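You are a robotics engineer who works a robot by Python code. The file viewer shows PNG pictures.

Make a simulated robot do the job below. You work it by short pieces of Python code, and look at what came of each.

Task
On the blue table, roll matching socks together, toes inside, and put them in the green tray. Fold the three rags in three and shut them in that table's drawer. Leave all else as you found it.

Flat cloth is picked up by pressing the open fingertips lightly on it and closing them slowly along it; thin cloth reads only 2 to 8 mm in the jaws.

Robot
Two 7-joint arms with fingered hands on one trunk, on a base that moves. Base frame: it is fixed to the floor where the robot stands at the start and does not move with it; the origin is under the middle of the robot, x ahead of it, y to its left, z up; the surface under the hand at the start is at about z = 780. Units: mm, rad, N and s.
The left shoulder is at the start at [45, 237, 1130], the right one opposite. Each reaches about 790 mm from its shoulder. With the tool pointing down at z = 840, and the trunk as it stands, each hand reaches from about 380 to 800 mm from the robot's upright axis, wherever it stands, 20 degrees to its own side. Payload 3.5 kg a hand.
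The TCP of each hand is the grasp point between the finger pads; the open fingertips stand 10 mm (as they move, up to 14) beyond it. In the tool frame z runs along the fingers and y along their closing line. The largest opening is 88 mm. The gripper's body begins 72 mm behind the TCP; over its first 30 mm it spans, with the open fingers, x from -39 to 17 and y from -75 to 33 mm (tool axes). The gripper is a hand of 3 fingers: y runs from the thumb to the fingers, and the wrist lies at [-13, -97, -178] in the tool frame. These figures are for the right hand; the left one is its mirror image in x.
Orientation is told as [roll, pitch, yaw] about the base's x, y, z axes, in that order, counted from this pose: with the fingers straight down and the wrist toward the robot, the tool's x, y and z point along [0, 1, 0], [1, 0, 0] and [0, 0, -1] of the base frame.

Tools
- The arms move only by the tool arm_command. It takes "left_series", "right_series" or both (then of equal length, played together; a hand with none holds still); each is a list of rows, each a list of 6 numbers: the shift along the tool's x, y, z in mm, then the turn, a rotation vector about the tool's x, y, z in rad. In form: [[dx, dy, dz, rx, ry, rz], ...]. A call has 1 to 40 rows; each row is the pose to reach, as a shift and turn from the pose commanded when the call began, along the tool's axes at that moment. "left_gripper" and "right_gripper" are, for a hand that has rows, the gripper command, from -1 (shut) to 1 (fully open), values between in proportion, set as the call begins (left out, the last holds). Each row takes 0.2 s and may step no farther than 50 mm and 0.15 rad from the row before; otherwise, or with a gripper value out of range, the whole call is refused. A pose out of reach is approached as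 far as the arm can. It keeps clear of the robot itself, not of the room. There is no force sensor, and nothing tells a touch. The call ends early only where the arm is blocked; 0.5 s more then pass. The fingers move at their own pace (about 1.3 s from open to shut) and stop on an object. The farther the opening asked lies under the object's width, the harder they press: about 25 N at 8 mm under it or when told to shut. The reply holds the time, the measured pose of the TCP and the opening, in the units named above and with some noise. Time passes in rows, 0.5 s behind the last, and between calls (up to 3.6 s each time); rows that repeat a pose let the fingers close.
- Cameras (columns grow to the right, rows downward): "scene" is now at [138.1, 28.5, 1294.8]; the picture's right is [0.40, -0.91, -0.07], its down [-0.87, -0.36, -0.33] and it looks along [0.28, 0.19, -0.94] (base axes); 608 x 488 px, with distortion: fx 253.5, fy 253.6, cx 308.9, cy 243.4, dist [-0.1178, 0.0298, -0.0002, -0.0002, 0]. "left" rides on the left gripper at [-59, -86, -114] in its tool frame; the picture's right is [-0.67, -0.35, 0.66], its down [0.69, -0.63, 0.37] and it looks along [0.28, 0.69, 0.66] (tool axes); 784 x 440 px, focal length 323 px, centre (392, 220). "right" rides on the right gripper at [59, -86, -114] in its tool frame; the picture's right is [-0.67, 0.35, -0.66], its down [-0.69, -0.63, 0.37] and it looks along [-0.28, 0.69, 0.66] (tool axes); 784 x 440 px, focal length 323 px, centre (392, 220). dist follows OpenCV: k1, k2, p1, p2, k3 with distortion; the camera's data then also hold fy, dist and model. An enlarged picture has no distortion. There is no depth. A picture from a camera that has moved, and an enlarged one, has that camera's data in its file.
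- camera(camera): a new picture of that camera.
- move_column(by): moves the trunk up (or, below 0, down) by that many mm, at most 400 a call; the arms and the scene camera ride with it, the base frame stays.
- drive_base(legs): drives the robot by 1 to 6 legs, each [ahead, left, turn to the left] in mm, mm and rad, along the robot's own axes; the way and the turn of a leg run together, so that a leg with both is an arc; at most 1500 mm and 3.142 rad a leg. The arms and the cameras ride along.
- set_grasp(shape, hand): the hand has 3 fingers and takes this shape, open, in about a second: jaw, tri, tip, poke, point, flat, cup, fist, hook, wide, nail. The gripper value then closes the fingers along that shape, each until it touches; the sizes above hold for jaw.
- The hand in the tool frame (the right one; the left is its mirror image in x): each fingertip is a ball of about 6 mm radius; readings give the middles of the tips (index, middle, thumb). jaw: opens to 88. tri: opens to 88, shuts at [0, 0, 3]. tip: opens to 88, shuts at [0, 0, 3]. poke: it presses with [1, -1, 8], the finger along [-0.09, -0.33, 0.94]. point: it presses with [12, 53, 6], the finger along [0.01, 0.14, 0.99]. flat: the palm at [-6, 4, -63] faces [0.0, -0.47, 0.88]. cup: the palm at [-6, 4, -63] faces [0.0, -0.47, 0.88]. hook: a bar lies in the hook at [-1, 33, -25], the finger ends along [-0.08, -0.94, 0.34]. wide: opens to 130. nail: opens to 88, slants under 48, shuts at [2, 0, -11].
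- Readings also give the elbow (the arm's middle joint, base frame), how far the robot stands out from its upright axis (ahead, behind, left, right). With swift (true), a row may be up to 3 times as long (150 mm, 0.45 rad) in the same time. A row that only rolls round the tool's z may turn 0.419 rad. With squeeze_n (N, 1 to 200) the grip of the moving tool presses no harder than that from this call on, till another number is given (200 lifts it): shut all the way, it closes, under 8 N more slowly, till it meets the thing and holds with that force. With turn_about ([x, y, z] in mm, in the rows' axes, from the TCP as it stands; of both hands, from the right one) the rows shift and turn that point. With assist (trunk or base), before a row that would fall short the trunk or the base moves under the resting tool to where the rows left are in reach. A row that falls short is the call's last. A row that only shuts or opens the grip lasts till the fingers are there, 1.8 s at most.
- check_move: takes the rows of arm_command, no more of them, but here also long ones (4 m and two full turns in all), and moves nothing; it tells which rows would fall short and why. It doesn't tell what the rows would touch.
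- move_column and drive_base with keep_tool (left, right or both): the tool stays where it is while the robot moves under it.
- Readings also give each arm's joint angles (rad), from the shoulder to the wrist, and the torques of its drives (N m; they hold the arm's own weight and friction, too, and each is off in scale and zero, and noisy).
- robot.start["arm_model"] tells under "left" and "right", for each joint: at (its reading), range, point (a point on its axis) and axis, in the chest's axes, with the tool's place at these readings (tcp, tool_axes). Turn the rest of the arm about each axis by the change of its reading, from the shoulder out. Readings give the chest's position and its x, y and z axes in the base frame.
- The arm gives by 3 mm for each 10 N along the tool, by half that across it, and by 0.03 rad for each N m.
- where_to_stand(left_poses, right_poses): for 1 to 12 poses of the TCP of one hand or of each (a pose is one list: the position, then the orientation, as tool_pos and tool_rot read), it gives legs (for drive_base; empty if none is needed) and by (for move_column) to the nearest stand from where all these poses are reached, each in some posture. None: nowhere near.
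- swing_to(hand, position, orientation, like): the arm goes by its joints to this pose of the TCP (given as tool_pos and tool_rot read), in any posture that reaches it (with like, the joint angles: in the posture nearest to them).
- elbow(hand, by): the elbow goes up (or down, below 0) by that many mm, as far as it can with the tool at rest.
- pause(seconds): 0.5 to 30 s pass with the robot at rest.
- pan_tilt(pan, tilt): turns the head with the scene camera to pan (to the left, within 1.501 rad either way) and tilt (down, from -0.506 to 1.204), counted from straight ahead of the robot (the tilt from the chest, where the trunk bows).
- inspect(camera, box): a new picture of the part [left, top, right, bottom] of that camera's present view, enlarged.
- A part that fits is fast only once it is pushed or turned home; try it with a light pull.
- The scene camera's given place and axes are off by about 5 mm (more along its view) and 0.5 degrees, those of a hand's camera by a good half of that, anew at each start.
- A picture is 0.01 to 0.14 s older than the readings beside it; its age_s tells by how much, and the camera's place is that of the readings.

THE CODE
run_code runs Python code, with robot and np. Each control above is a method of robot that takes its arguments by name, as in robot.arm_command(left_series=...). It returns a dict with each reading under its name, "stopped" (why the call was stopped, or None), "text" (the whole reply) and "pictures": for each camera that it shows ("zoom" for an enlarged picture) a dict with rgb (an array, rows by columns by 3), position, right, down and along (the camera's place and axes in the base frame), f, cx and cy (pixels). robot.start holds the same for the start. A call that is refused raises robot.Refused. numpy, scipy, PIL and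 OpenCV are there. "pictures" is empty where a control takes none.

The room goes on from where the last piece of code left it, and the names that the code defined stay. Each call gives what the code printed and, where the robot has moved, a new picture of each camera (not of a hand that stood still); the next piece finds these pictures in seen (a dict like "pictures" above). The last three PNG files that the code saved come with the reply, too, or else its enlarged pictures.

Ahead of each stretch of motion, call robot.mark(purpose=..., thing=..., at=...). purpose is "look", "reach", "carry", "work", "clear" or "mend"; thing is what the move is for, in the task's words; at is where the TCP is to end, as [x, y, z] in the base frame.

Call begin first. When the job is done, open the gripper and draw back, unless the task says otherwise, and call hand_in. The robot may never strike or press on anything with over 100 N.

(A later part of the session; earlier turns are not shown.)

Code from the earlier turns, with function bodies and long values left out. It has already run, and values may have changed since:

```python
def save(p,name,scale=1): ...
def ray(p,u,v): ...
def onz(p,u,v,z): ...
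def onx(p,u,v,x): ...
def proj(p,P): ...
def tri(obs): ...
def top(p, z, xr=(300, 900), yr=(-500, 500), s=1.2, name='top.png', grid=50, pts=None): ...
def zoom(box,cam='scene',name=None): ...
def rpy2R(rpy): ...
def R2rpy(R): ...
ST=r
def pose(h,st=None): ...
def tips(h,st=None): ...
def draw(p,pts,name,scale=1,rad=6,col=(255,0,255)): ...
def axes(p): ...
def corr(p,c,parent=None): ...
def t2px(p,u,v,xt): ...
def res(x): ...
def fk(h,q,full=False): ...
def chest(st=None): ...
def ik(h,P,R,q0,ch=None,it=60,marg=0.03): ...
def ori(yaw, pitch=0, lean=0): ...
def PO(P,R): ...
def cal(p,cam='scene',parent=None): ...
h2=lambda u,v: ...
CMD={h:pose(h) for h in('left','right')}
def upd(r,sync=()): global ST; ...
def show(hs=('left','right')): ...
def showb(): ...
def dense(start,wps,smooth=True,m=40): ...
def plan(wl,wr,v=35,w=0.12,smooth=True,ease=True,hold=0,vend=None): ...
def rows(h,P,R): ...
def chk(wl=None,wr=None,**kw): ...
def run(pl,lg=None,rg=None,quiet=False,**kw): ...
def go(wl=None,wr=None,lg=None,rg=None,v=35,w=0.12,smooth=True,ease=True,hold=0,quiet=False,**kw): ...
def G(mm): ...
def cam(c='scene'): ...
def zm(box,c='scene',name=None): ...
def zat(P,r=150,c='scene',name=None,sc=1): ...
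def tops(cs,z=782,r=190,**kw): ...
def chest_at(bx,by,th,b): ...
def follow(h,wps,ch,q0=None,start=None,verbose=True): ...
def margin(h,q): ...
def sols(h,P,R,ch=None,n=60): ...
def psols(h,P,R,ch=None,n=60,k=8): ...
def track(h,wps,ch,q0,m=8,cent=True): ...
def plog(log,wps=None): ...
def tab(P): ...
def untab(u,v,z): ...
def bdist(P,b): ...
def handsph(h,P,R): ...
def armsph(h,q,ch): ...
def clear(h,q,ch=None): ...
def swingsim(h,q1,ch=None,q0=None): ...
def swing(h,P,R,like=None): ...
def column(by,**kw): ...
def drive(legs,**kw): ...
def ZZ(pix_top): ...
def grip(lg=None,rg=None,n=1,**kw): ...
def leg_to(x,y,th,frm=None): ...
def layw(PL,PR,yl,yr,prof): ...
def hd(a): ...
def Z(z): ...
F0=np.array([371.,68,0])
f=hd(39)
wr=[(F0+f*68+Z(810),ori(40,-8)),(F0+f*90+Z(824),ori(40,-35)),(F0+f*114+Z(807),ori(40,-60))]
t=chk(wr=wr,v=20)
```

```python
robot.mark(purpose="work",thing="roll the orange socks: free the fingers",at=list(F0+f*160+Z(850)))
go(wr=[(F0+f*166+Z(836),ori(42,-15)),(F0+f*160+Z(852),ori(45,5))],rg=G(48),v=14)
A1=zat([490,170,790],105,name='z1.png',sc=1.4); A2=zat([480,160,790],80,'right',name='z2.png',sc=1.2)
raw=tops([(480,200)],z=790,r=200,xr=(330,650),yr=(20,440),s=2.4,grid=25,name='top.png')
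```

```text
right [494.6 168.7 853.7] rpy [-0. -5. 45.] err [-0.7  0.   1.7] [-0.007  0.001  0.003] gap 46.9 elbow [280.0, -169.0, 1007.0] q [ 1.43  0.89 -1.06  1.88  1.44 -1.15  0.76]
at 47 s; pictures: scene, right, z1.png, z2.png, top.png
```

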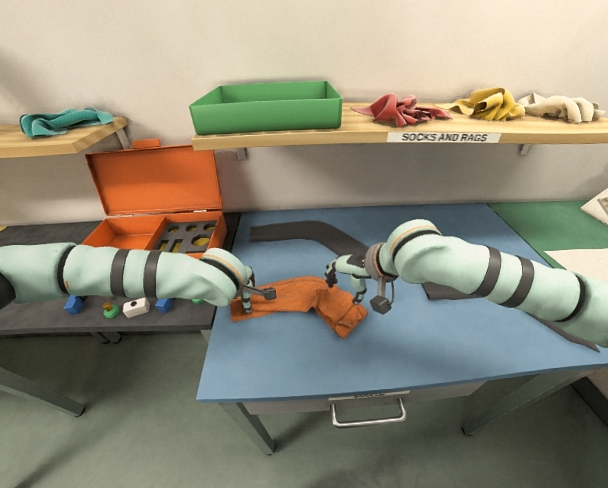

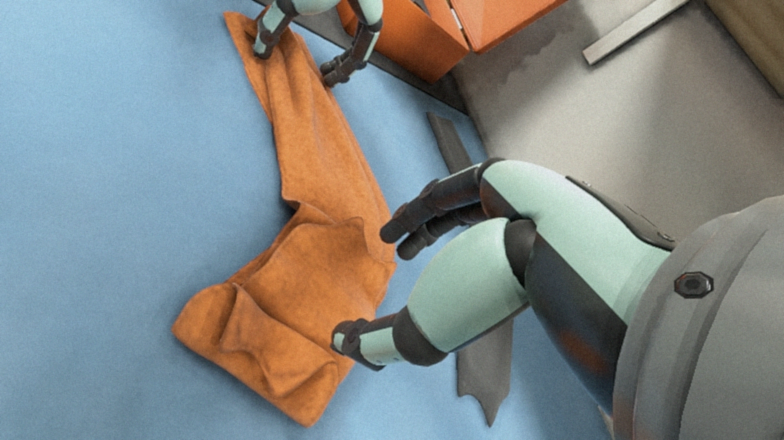

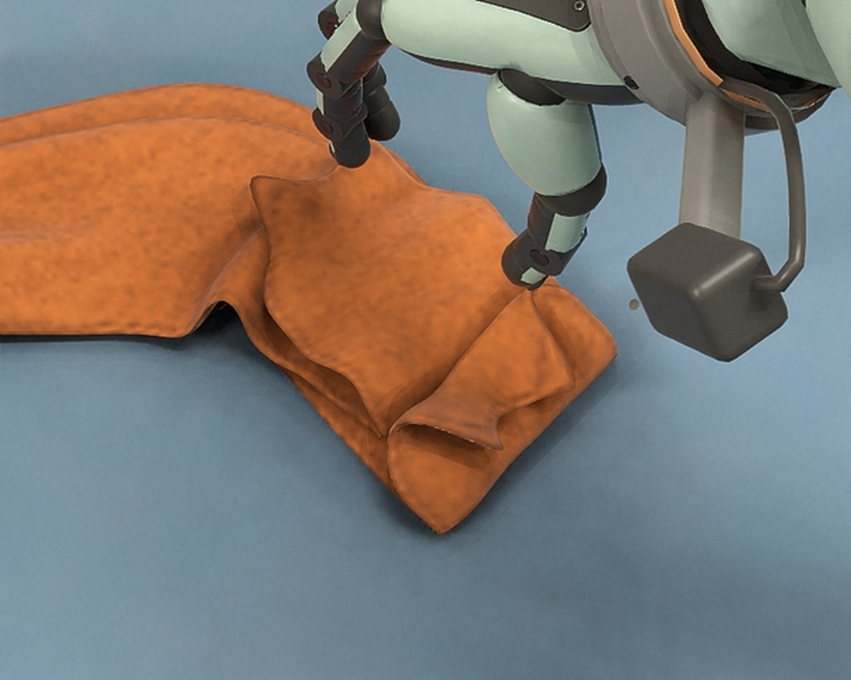

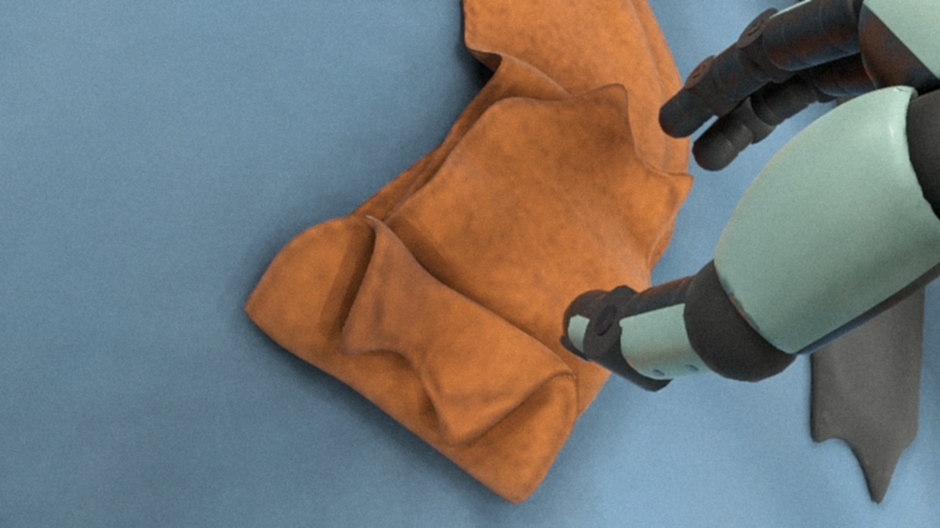

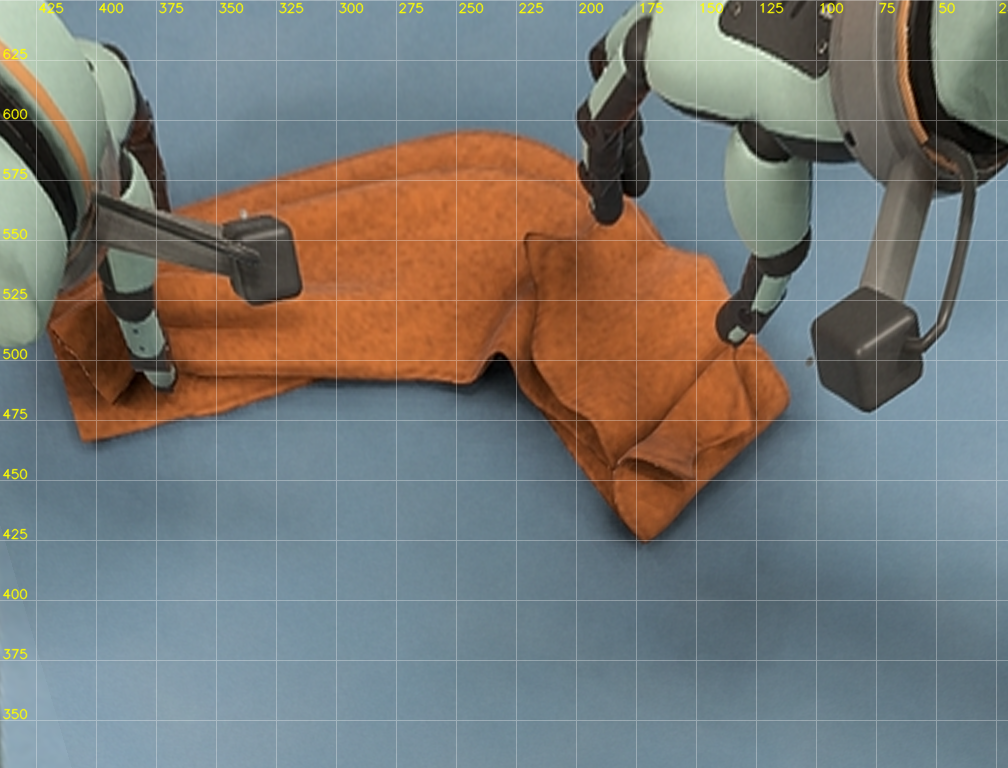

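```python
def T2(a,sa,b,sb,pairs):
    for n,(u,v),(u2,v2) in pairs: print(n,*tri([(a,u/sa,v/sa),(b,u2/sb,v2/sb)]))
T2(A1,1.4,A2,1.2,[('left horn',(252,180),(625,86)),('right horn',(378,143),(692,178)),('rearL',(441,532),(246,308)),('rearR',(617,350),(518,501)),('low hornL',(500,447),(343,350)),('low hornR',(573,388),(447,445)),('ridgeL',(392,430),(370,217)),('wrinkle',(218,302),(500,57)),('shoulderL',(266,312),(497,100))])
for z in (790,795,800): print(onz(A2,640/1.2,160/1.2,z))
```

```text
left horn [530.7 220.9 816.8] [1.1, 1.1]
right horn [527.9 181.7 837. ] [1.2, 1.2]
rearL [428.5 171.2 784.2] [1.5, 1.5]
rearR [483.  112.1 791.4] [1.7, 1.7]
low hornL [438.3 155.4 812.2] [1.4, 1.4]
low hornR [458.2 131.6 809.8] [1.5, 1.5]
ridgeL [448.1 184.2 806.6] [1.6, 1.6]
wrinkle [492.5 232.7 805.6] [0.8, 0.8]
shoulderL [489.1 218.2 804.9] [0.9, 0.9]
[557.151 204.029 790.   ]
[552.183 202.248 795.   ]
[547.214 200.468 800.   ]
at 47 s; pictures: none, as the robot has not moved
```

```python
def byf(Pf,R,g): return (np.array(Pf)-R@np.array([-2,g/2+6.5,4]),R)
def byt(Pt,R,g): return (np.array(Pt)-R@np.array([0,-(g/2+6.5),2]),R)
O=np.array([455.,142,0]); f=hd(36)
wr=[byf(O+f*s+Z(z),ori(38,p),47) for s,z,p in [(124,838,-15),(120,809,-25),(85,808,-25),(58,801,-22)]]
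t=chk(wr=wr,v=14)
if 'short' not in t:
    robot.mark(purpose="mend",thing="tuck the upper toe back to the core",at=list(wr[-1][0]))
    go(wr=wr,v=14)
    A1=zat([480,160,790],105,name='z1.png',sc=1.4); A2=zat([480,160,790],80,'right',name='z2.png',sc=1.2)
```

```text
12 rows: every row is in reach
right fingertips at the last pose, as now bent (base frame): [[497.0, 182.0, 803.0], [506.0, 171.0, 804.0], [456.0, 144.0, 827.0]]
right [479.8 162.2 817.8] rpy [-0. 22. 37.] err [-0.2  0.7  1.9] [-0.004 -0.006 -0.007] gap 46.9 elbow [317.0, -108.0, 1037.0] q [ 1.63  0.72 -1.26  1.61  1.82 -1.54  0.95]
at 50 s; pictures: scene, right, z1.png, z2.png
```

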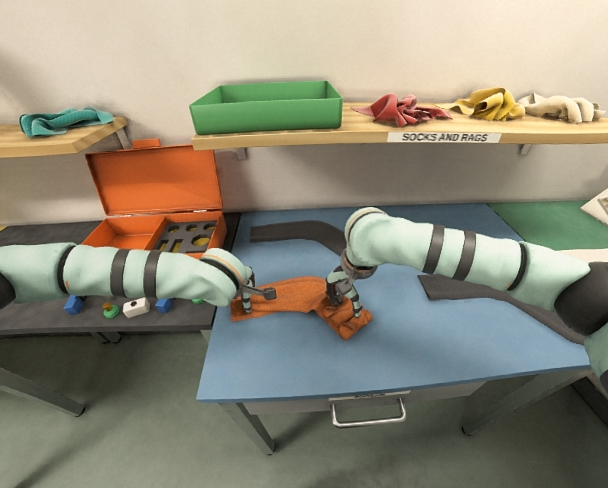

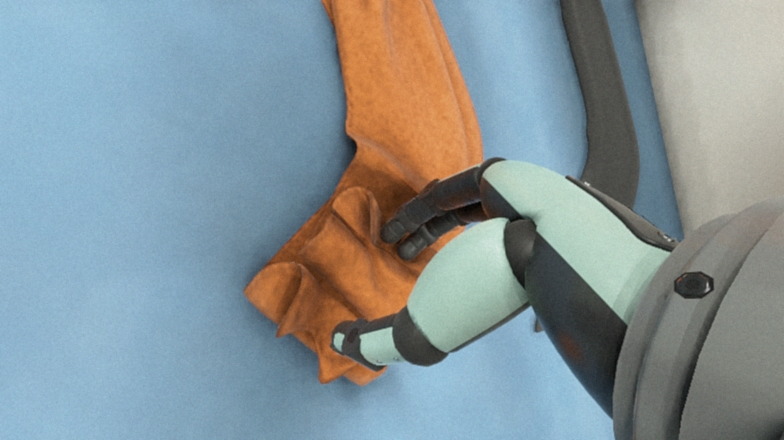

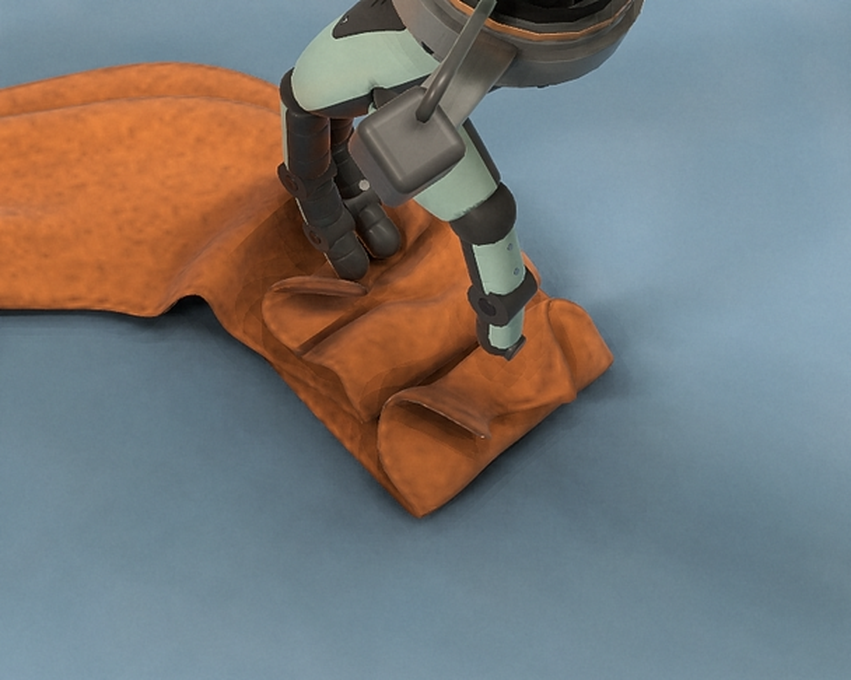

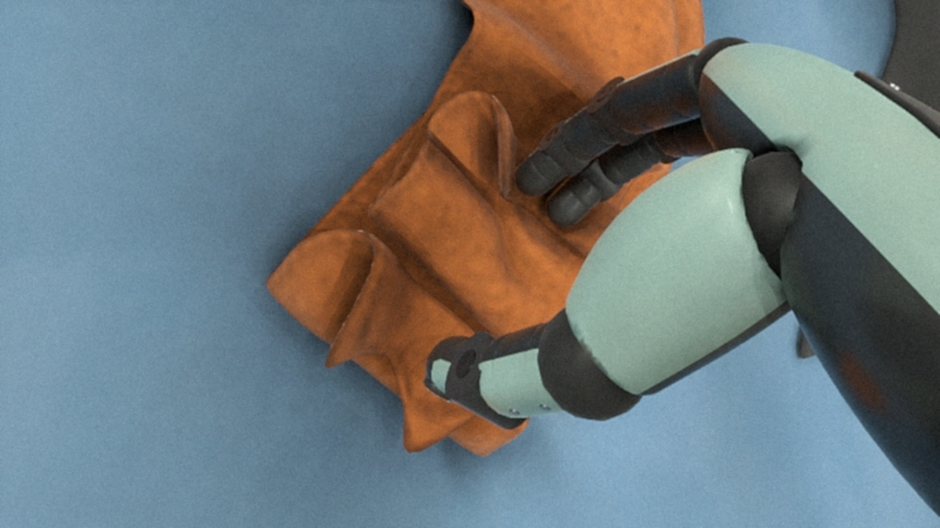

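```python
robot.mark(purpose="work",thing="roll the orange socks: grip the core",at=list(O+f*18+Z(795)))
go(wr=[byf(O+f*58+Z(800),ori(40,-10),64),byf(O+f*58+Z(797),ori(42,8),64)],rg=G(64),v=14,quiet=True)
print(tips('right'))
go(wr=[(CMD['right'][0]+Z(-1),ori(42,12))],rg=G(14),hold=4,squeeze_n=5)
print(tips('right'))
A1=zat([470,155,790],95,name='z1.png',sc=1.4); A2=zat([470,155,790],80,'right',name='z2.png',sc=1.2)
```

```text
[[496.037 180.06  798.641]
 [506.432 169.373 799.575]
 [442.62  125.65  789.748]]
right [471.5 151.4 796.3] rpy [ -0. -12.  42.] err [-0.3 -0.3  1.7] [-0.006 -0.004  0.001] gap 19.5 elbow [241.0, -198.0, 959.0] q [ 1.19  0.95 -1.05  2.02  1.05 -0.97  0.87]
[[479.113 164.316 795.813]
 [487.886 154.052 796.137]
 [461.646 142.875 791.198]]
at 53 s; pictures: scene, right, z1.png, z2.png
```

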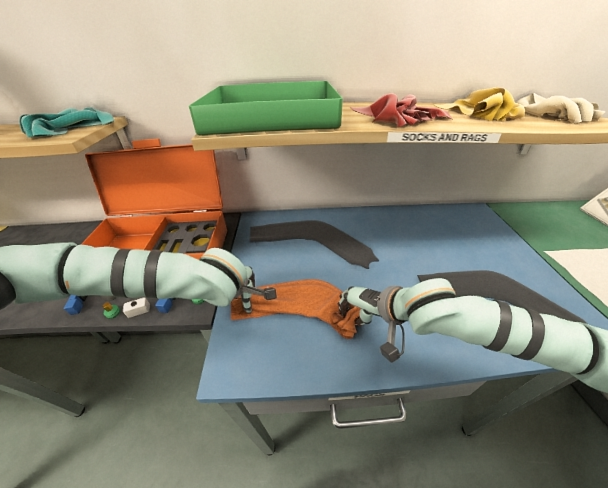

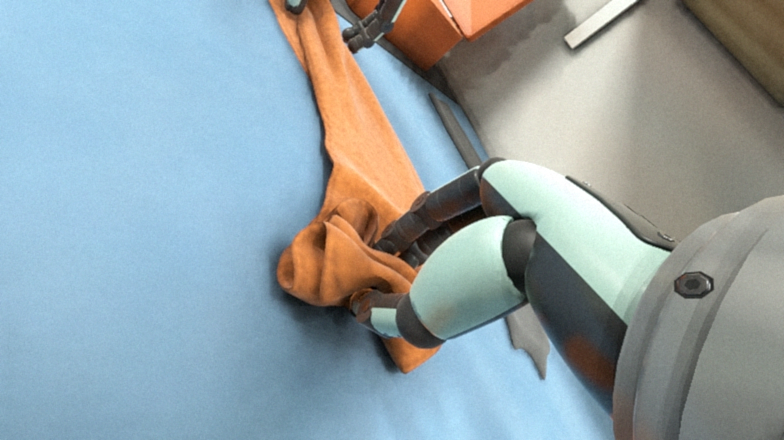

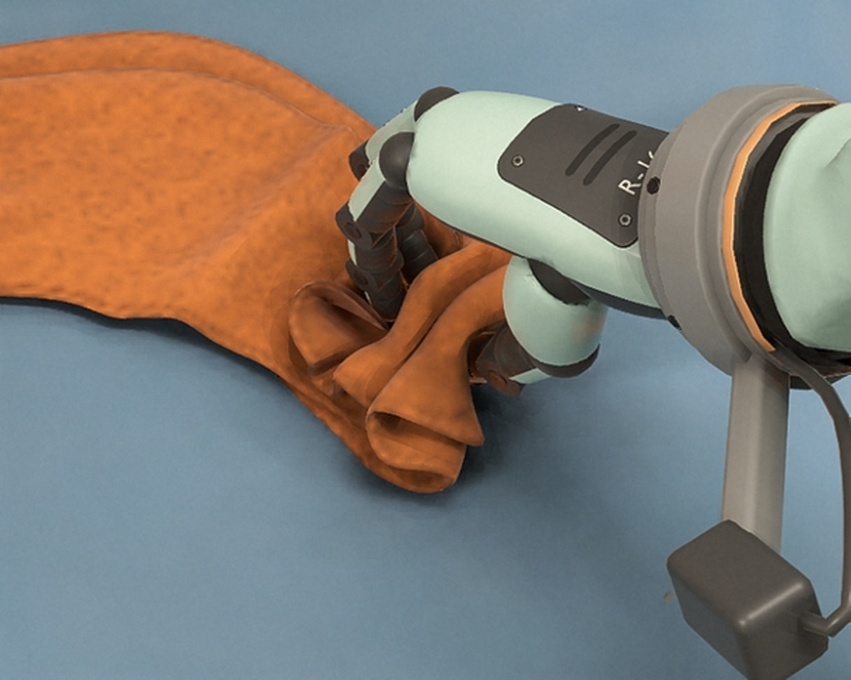

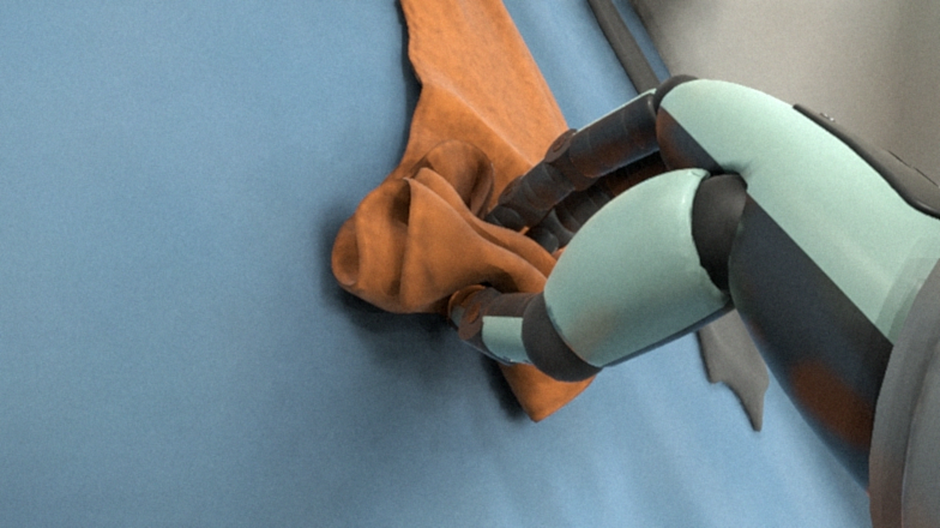

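```python
def ftip(h='right'): t=tips(h); return (t[0]+t[1])/2
def ftc(g,h='right'): P,R=CMD[h]; return P+R@np.array([-2,g/2+6.5,4])
Pf=ftc(19); Pf[2]=0; f=hd(48); print(Pf)
wr=[byf(Pf+f*4+Z(803),ori(45,-15),19),byf(Pf+f*14+Z(806),ori(48,-58),19)]
robot.mark(purpose="work",thing="roll the orange socks",at=list(wr[-1][0]))
go(wr=wr,v=20,w=0.14)
A1=zat([490,175,790],95,name='z1.png',sc=1.3)
go(wr=[byf(Pf+f*30+Z(798),ori(48,-42),32),byf(Pf+f*52+Z(798),ori(48,-28),45)],rg=G(45),v=20,w=0.14,ease=False)
print(tips('right'))
A1=zat([490,175,790],95,name='z2.png',sc=1.3); A2=zat([490,175,790],80,'right',name='z3.png',sc=1.2)
```

```text
[485.425 161.237   0.   ]
right [490.5 170.  823. ] rpy [ 0. 58. 48.] err [0.6 0.8 1.3] [-0.003  0.002  0.001] gap 15.5 elbow [333.0, 67.0, 1045.0] q [ 1.84  0.17 -1.5   0.63  2.47 -2.22  0.69]
right [502.4 184.  816.7] rpy [-0. 28. 48.] err [-0.5  0.4  1.6] [-0.004 -0.004 -0.   ] gap 44.6 elbow [334.0, -55.0, 1046.0] q [ 1.72  0.56 -1.33  1.32  1.98 -1.6   0.67]
[[514.129 204.34  801.279]
 [524.398 196.006 800.091]
 [484.579 164.039 828.787]]
at 57 s; pictures: scene, right, z1.png, z2.png, z3.png
```

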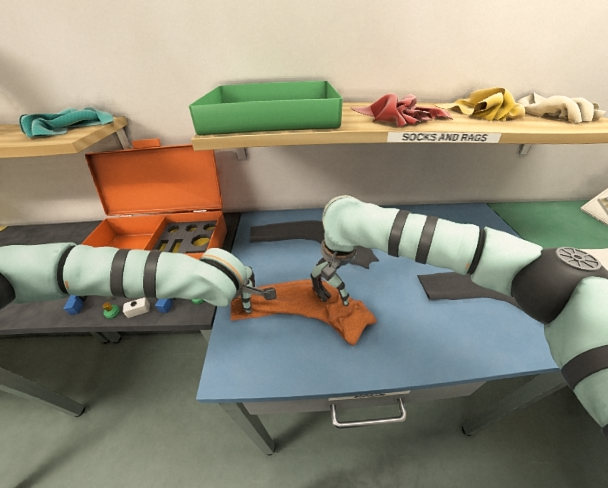

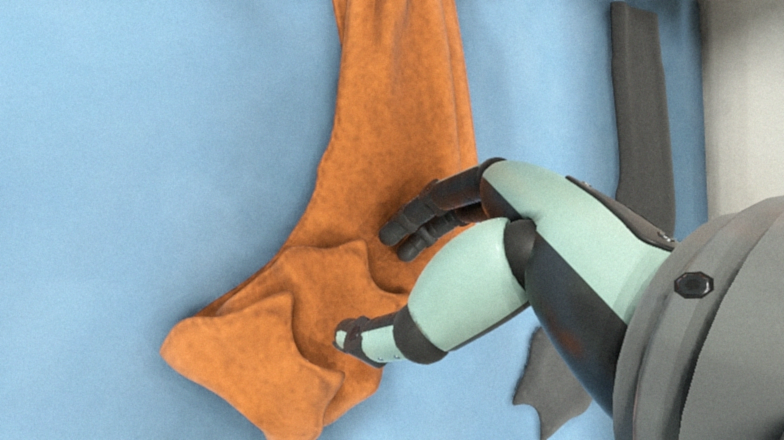

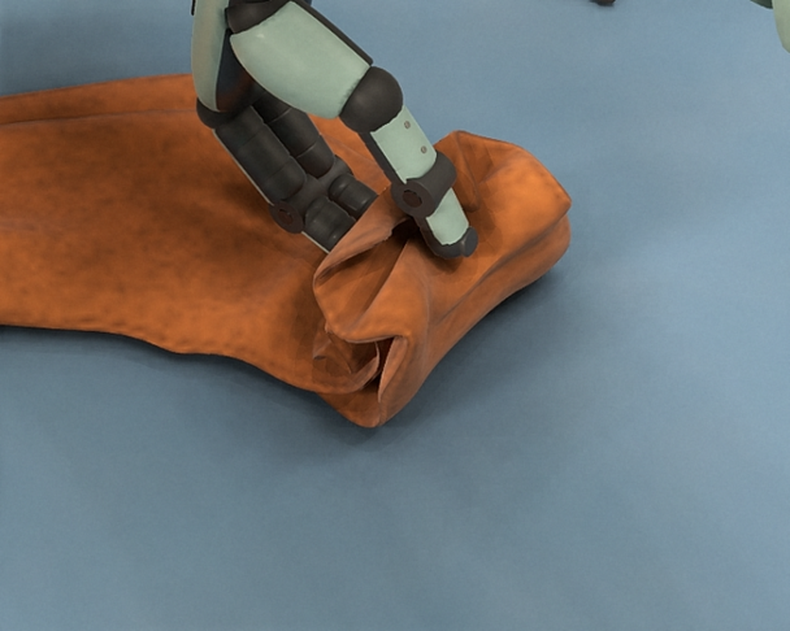

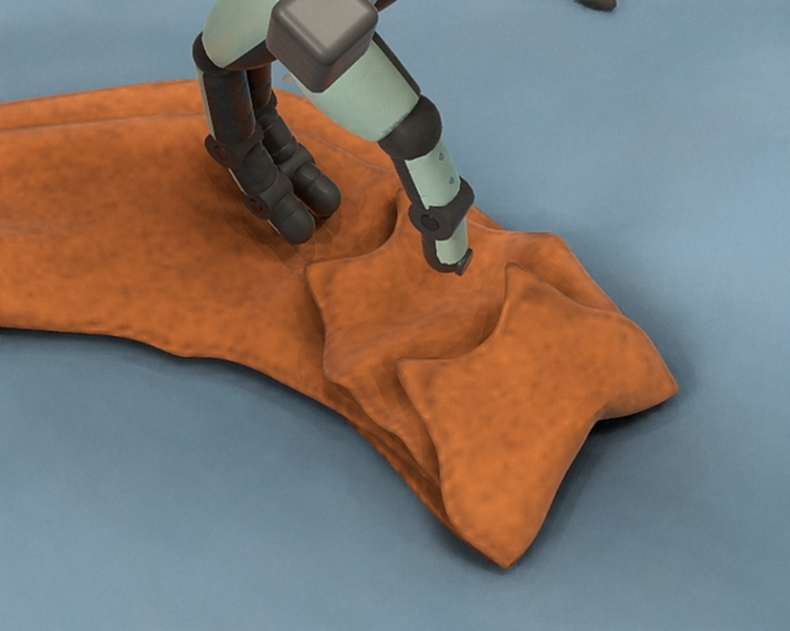

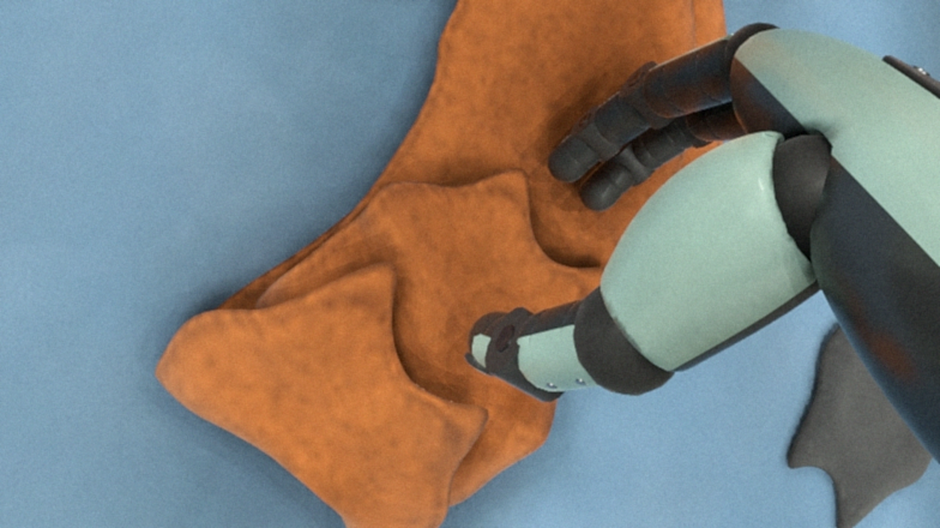

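```python
T2(A1,1.3,A2,1.2,[('top hornL',(306,266),(524,172)),('low hornL',(399,362),(390,266)),('low hornR',(508,265),(487,410)),('rearL',(510,568),(157,372))])
raw=tops([(480,200)],z=792,r=200,xr=(330,650),yr=(20,440),s=2.4,grid=25,name='top.png')
A3=zat([450,140,790],70,name='z1.png',sc=1.5)
```

```text
top hornL [505.  201.5 792.4] [0.5, 0.5]
low hornL [466.1 177.1 799.1] [0.8, 0.8]
low hornR [488.2 143.2 814.5] [0.2, 0.2]
rearL [413.  150.9 780.2] [1.1, 1.1]
at 57 s; pictures: top.png, z1.png
```

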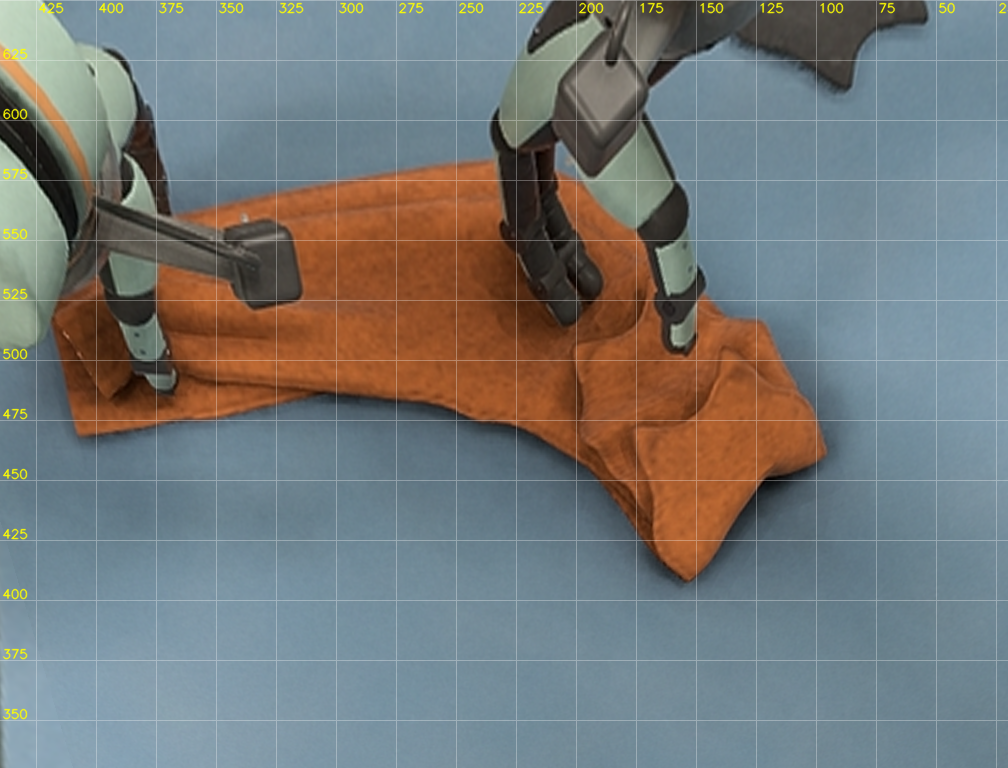

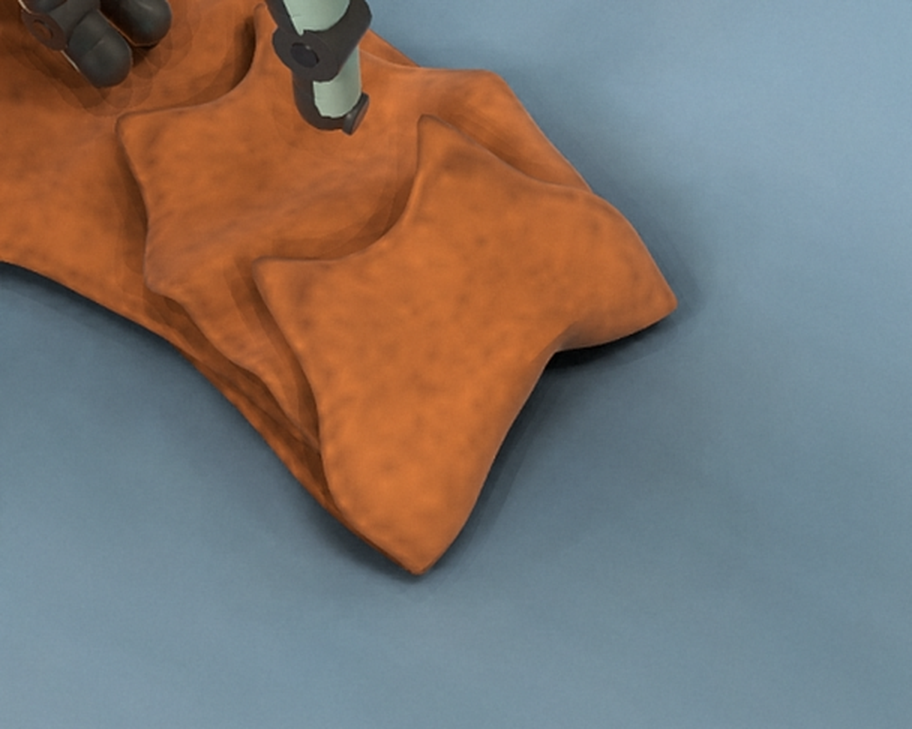

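```python
O=np.array([443.,125,0]); f=hd(43)
g=36
wr=[byf(O+f*70+Z(832),ori(45,-15),g),byf(O+f*34+Z(826),ori(43,12),g),byf(O+f*31+Z(800),ori(43,17),g)]
robot.mark(purpose="work",thing="roll the orange socks: pinch the rear edge",at=list(wr[-1][0]))
go(wr=wr,rg=G(g),v=22,w=0.14); print(tips('right'))
A1=zat([450,135,790],80,name='z1.png',sc=1.3); A2=zat([450,135,790],70,'right',name='z2.png',sc=1.2)
```

```text
right [445.9 130.6 798.5] rpy [ -0. -17.  43.] err [-0.4 -0.2  1.8] [-0.002 -0.002 -0.004] gap 36.3 elbow [209.0, -229.0, 967.0] q [ 1.11  1.08 -1.06  2.15  0.88 -0.82  0.92]
[[460.189 149.951 802.267]
 [469.614 140.683 800.93 ]
 [429.389 114.486 789.456]]
at 59 s; pictures: scene, right, z1.png, z2.png
```

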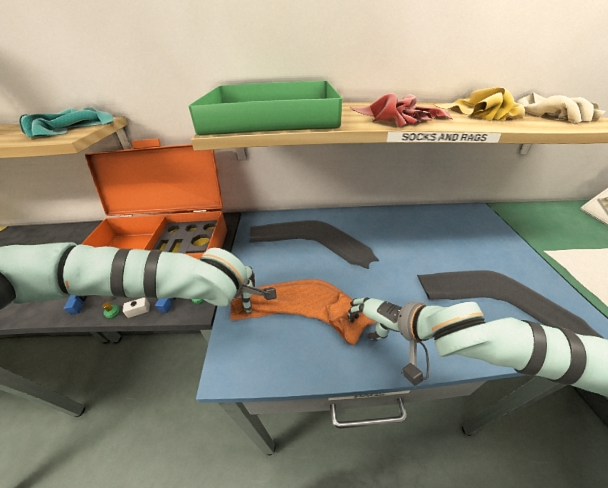

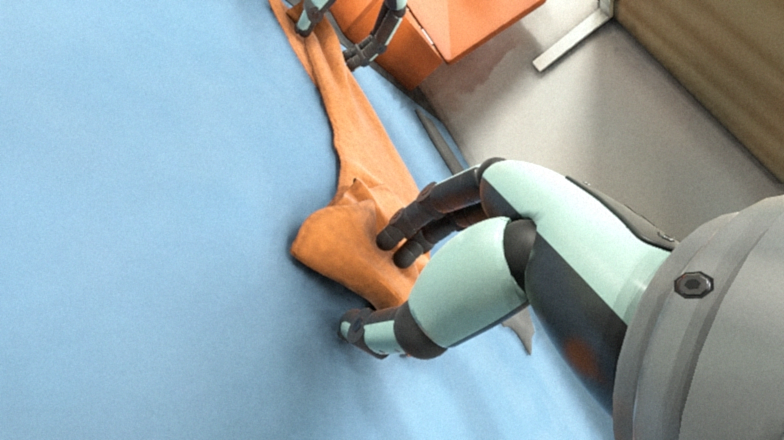

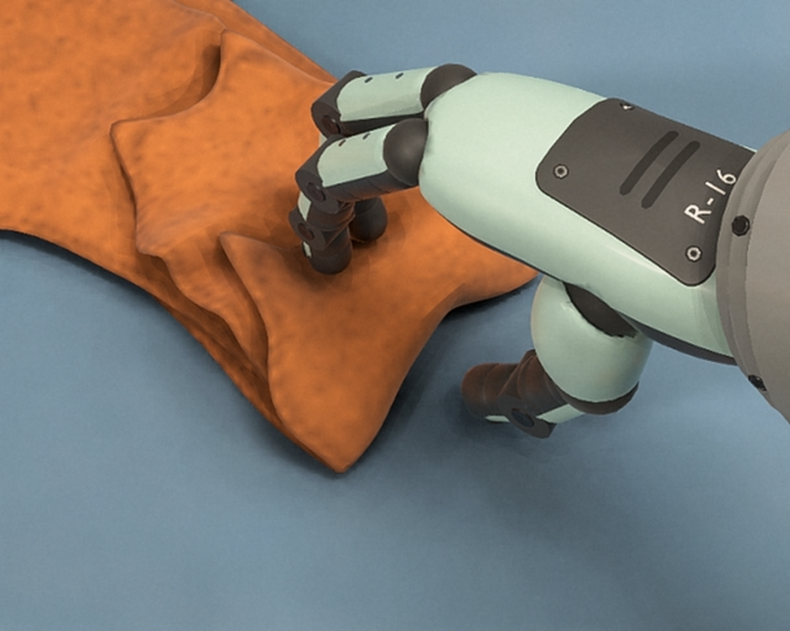

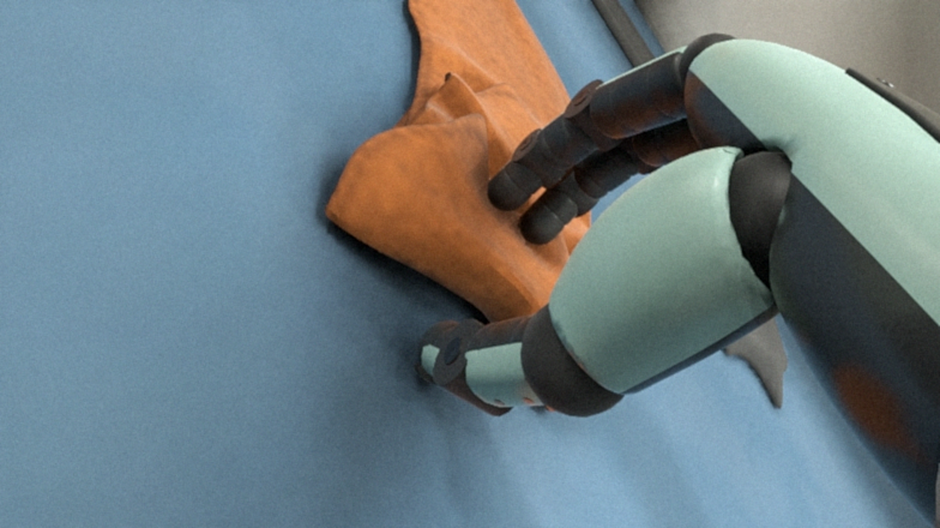

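```python
go(wr=[byf(O+f*30+Z(795),ori(43,22),18),byf(O+f*29+Z(793),ori(43,28),2)],rg=G(2),v=6,w=.08,ease=False,hold=3,squeeze_n=8); print(tips('right'))
A1=zat([460,140,790],80,name='z1.png',sc=1.3); A2=zat([460,140,790],70,'right',name='z2.png',sc=1.2)
Pf=O+f*29; f2=hd(50)
wr=[byf(Pf+f2*4+Z(812),ori(45,10),2),byf(Pf+f2*32+Z(833),ori(50,-22),2),byf(Pf+f2*64+Z(824),ori(55,-46),2),byf(Pf+f2*76+Z(808),ori(57,-50),2)]
t=chk(wr=wr,v=22,w=.14)
```

```text
right [455.8 140.2 794.9] rpy [ -0. -28.  43.] err [-0.8 -0.2  1.9] [-0.006  0.    -0.003] gap 6.9 elbow [187.0, -227.0, 926.0] q [ 0.93  1.02 -0.95  2.12  0.61 -0.64  0.9 ]
[[457.094 149.313 795.467]
 [467.658 139.476 796.313]
 [450.397 135.425 788.624]]
12 rows: every row is in reach
right fingertips at the last pose, as now bent (base frame): [[508.0, 208.0, 810.0], [519.0, 201.0, 810.0], [506.0, 198.0, 823.0]]
at 61 s; pictures: scene, right, z1.png, z2.png
```

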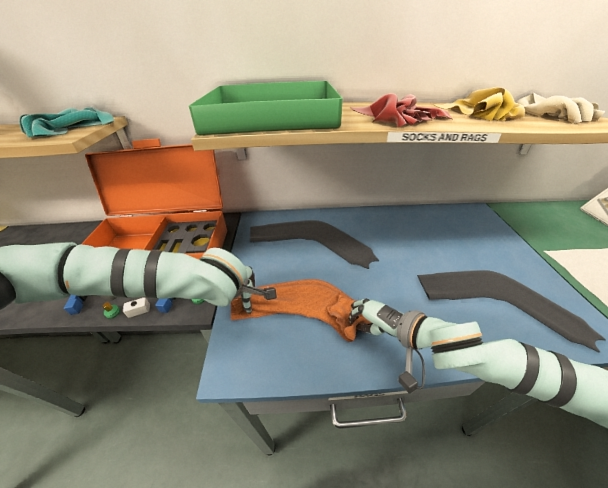

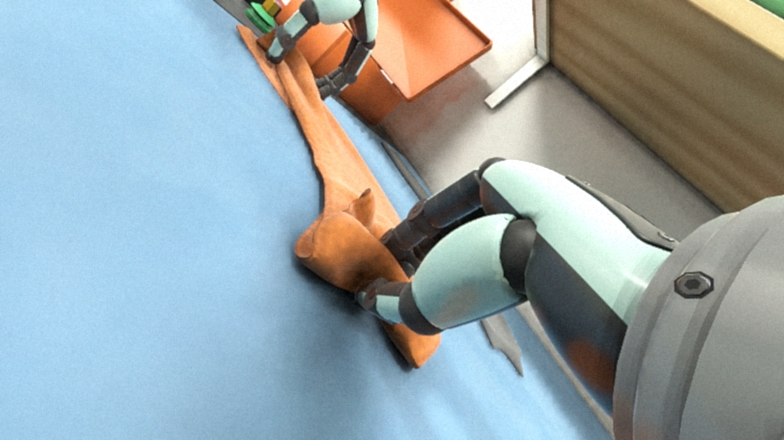

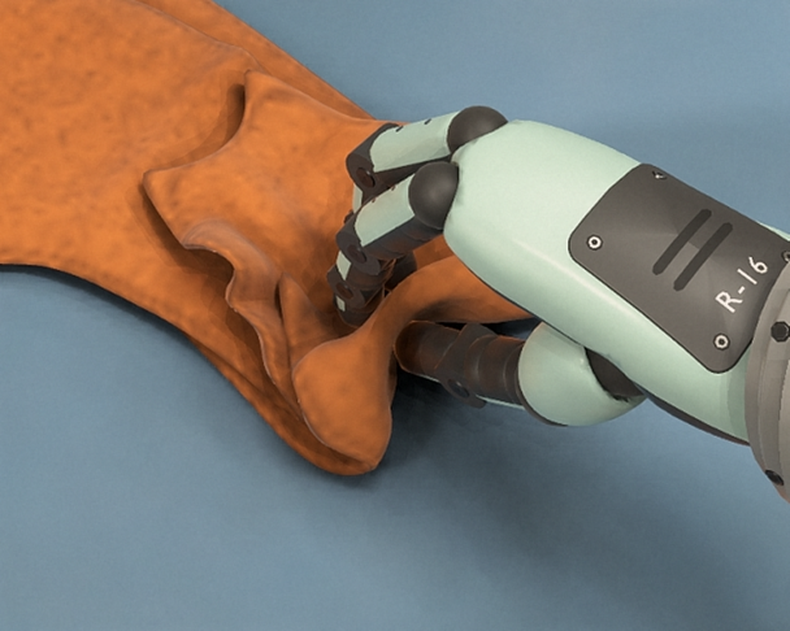

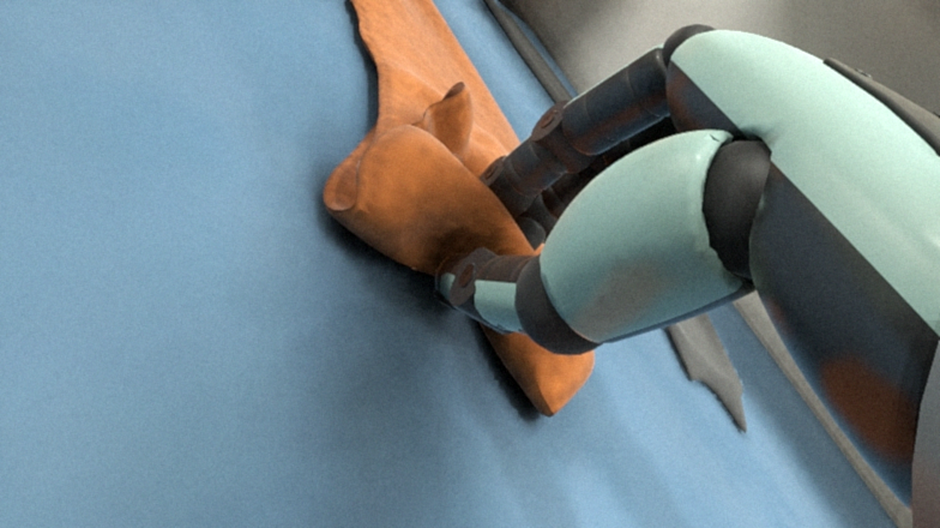

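```python
robot.mark(purpose="work",thing="roll the orange socks: turn over",at=list(wr[-1][0]))
go(wr=wr,v=22,w=.14); print(tips('right'))
A1=zat([500,185,795],90,name='z1.png',sc=1.3); A2=zat([500,185,795],80,'right',name='z2.png',sc=1.2)
raw=tops([(480,200)],z=795,r=200,xr=(330,650),yr=(20,440),s=2.4,grid=25,name='top.png')
```

```text
right [509.9 202.7 817.6] rpy [-0. 50. 57.] err [-0.5  0.1  1.3] [-0.001 -0.001 -0.003] gap 1.7 elbow [329.0, 84.0, 1048.0] q [ 1.87  0.12 -1.51  0.59  2.35 -2.    0.43]
[[507.041 206.523 809.568]
 [518.185 199.087 811.31 ]
 [504.662 194.886 824.459]]
at 65 s; pictures: scene, right, z1.png, z2.png, top.png
```

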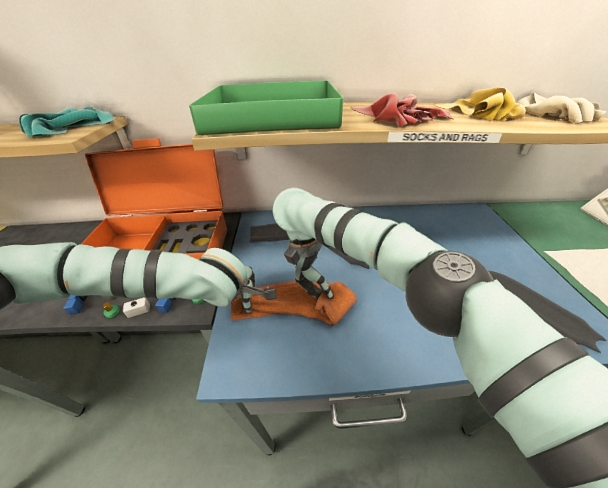

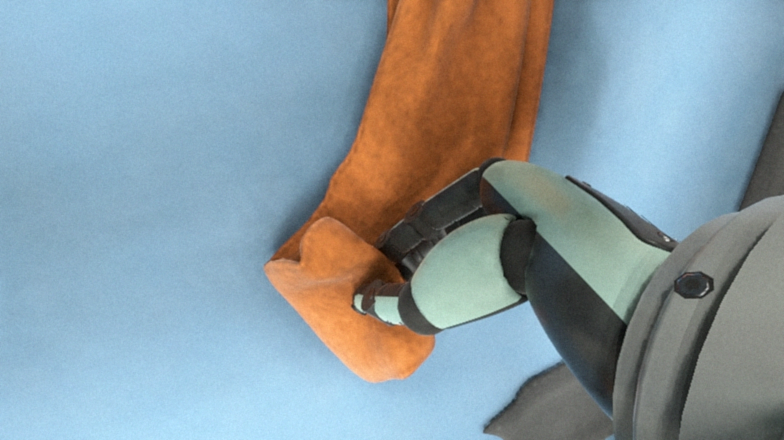

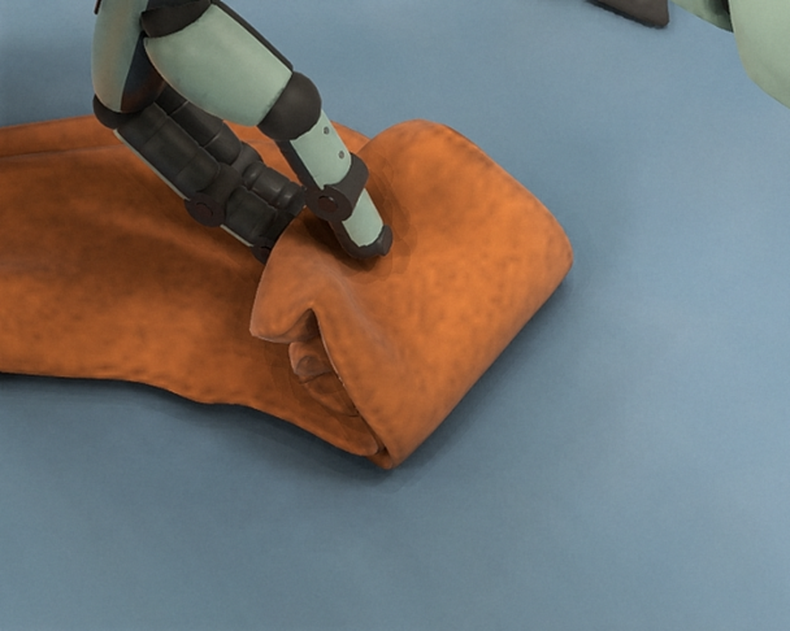

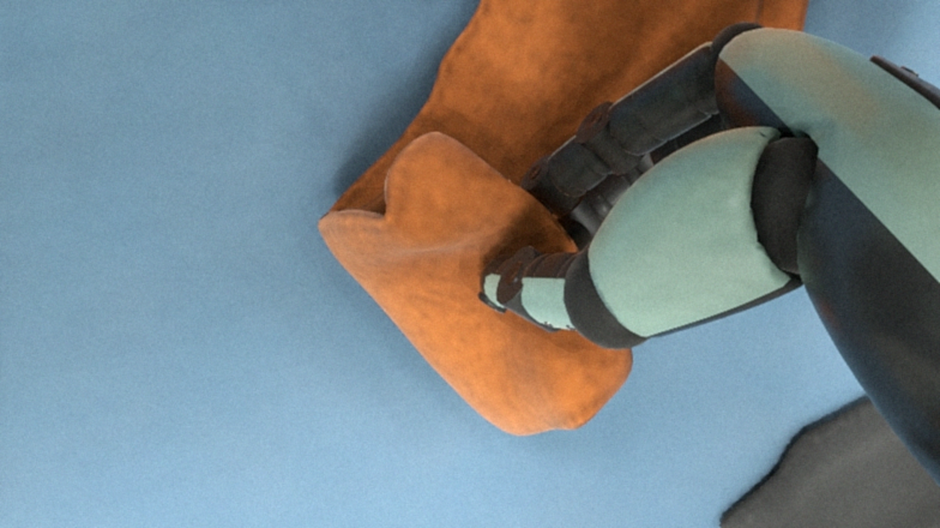

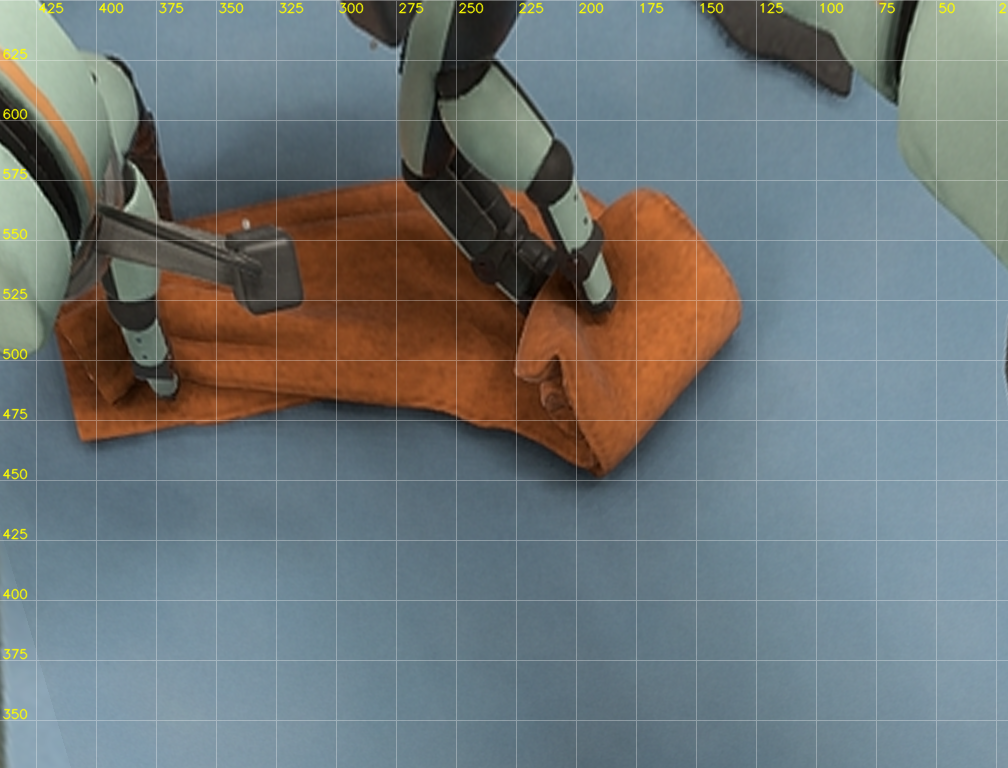

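```python
Pf=ftc(2); Pf[2]=0; f=hd(62)
robot.mark(purpose="work",thing="roll the orange socks: lay down and slide out",at=list(Pf+f*25+Z(812)))
go(wr=[byf(Pf+f*12+Z(802),ori(60,-46),2)],v=10,quiet=True)
go(wr=[byf(Pf+f*28+Z(799),ori(62,-36),14),byf(Pf+f*46+Z(798),ori(64,-24),30)],rg=G(30),v=12,w=.1,ease=False); print(tips('right'))
A1=zat([505,195,795],90,name='z1.png',sc=1.3); A2=zat([505,195,795],80,'right',name='z2.png',sc=1.2)
raw=tops([(480,200)],z=795,r=200,xr=(330,650),yr=(20,440),s=2.4,grid=25,name='top.png')
```

```text
right [524.1 228.5 811.5] rpy [-0. 24. 64.] err [-0.9  0.2  1.1] [-0.005 -0.003 -0.003] gap 27.1 elbow [339.0, -9.0, 1052.0] q [ 1.78  0.42 -1.4   1.12  2.05 -1.45  0.27]
[[528.33  246.51  799.878]
 [539.922 240.845 799.267]
 [514.722 209.027 817.807]]
at 67 s; pictures: scene, right, z1.png, z2.png, top.png
```

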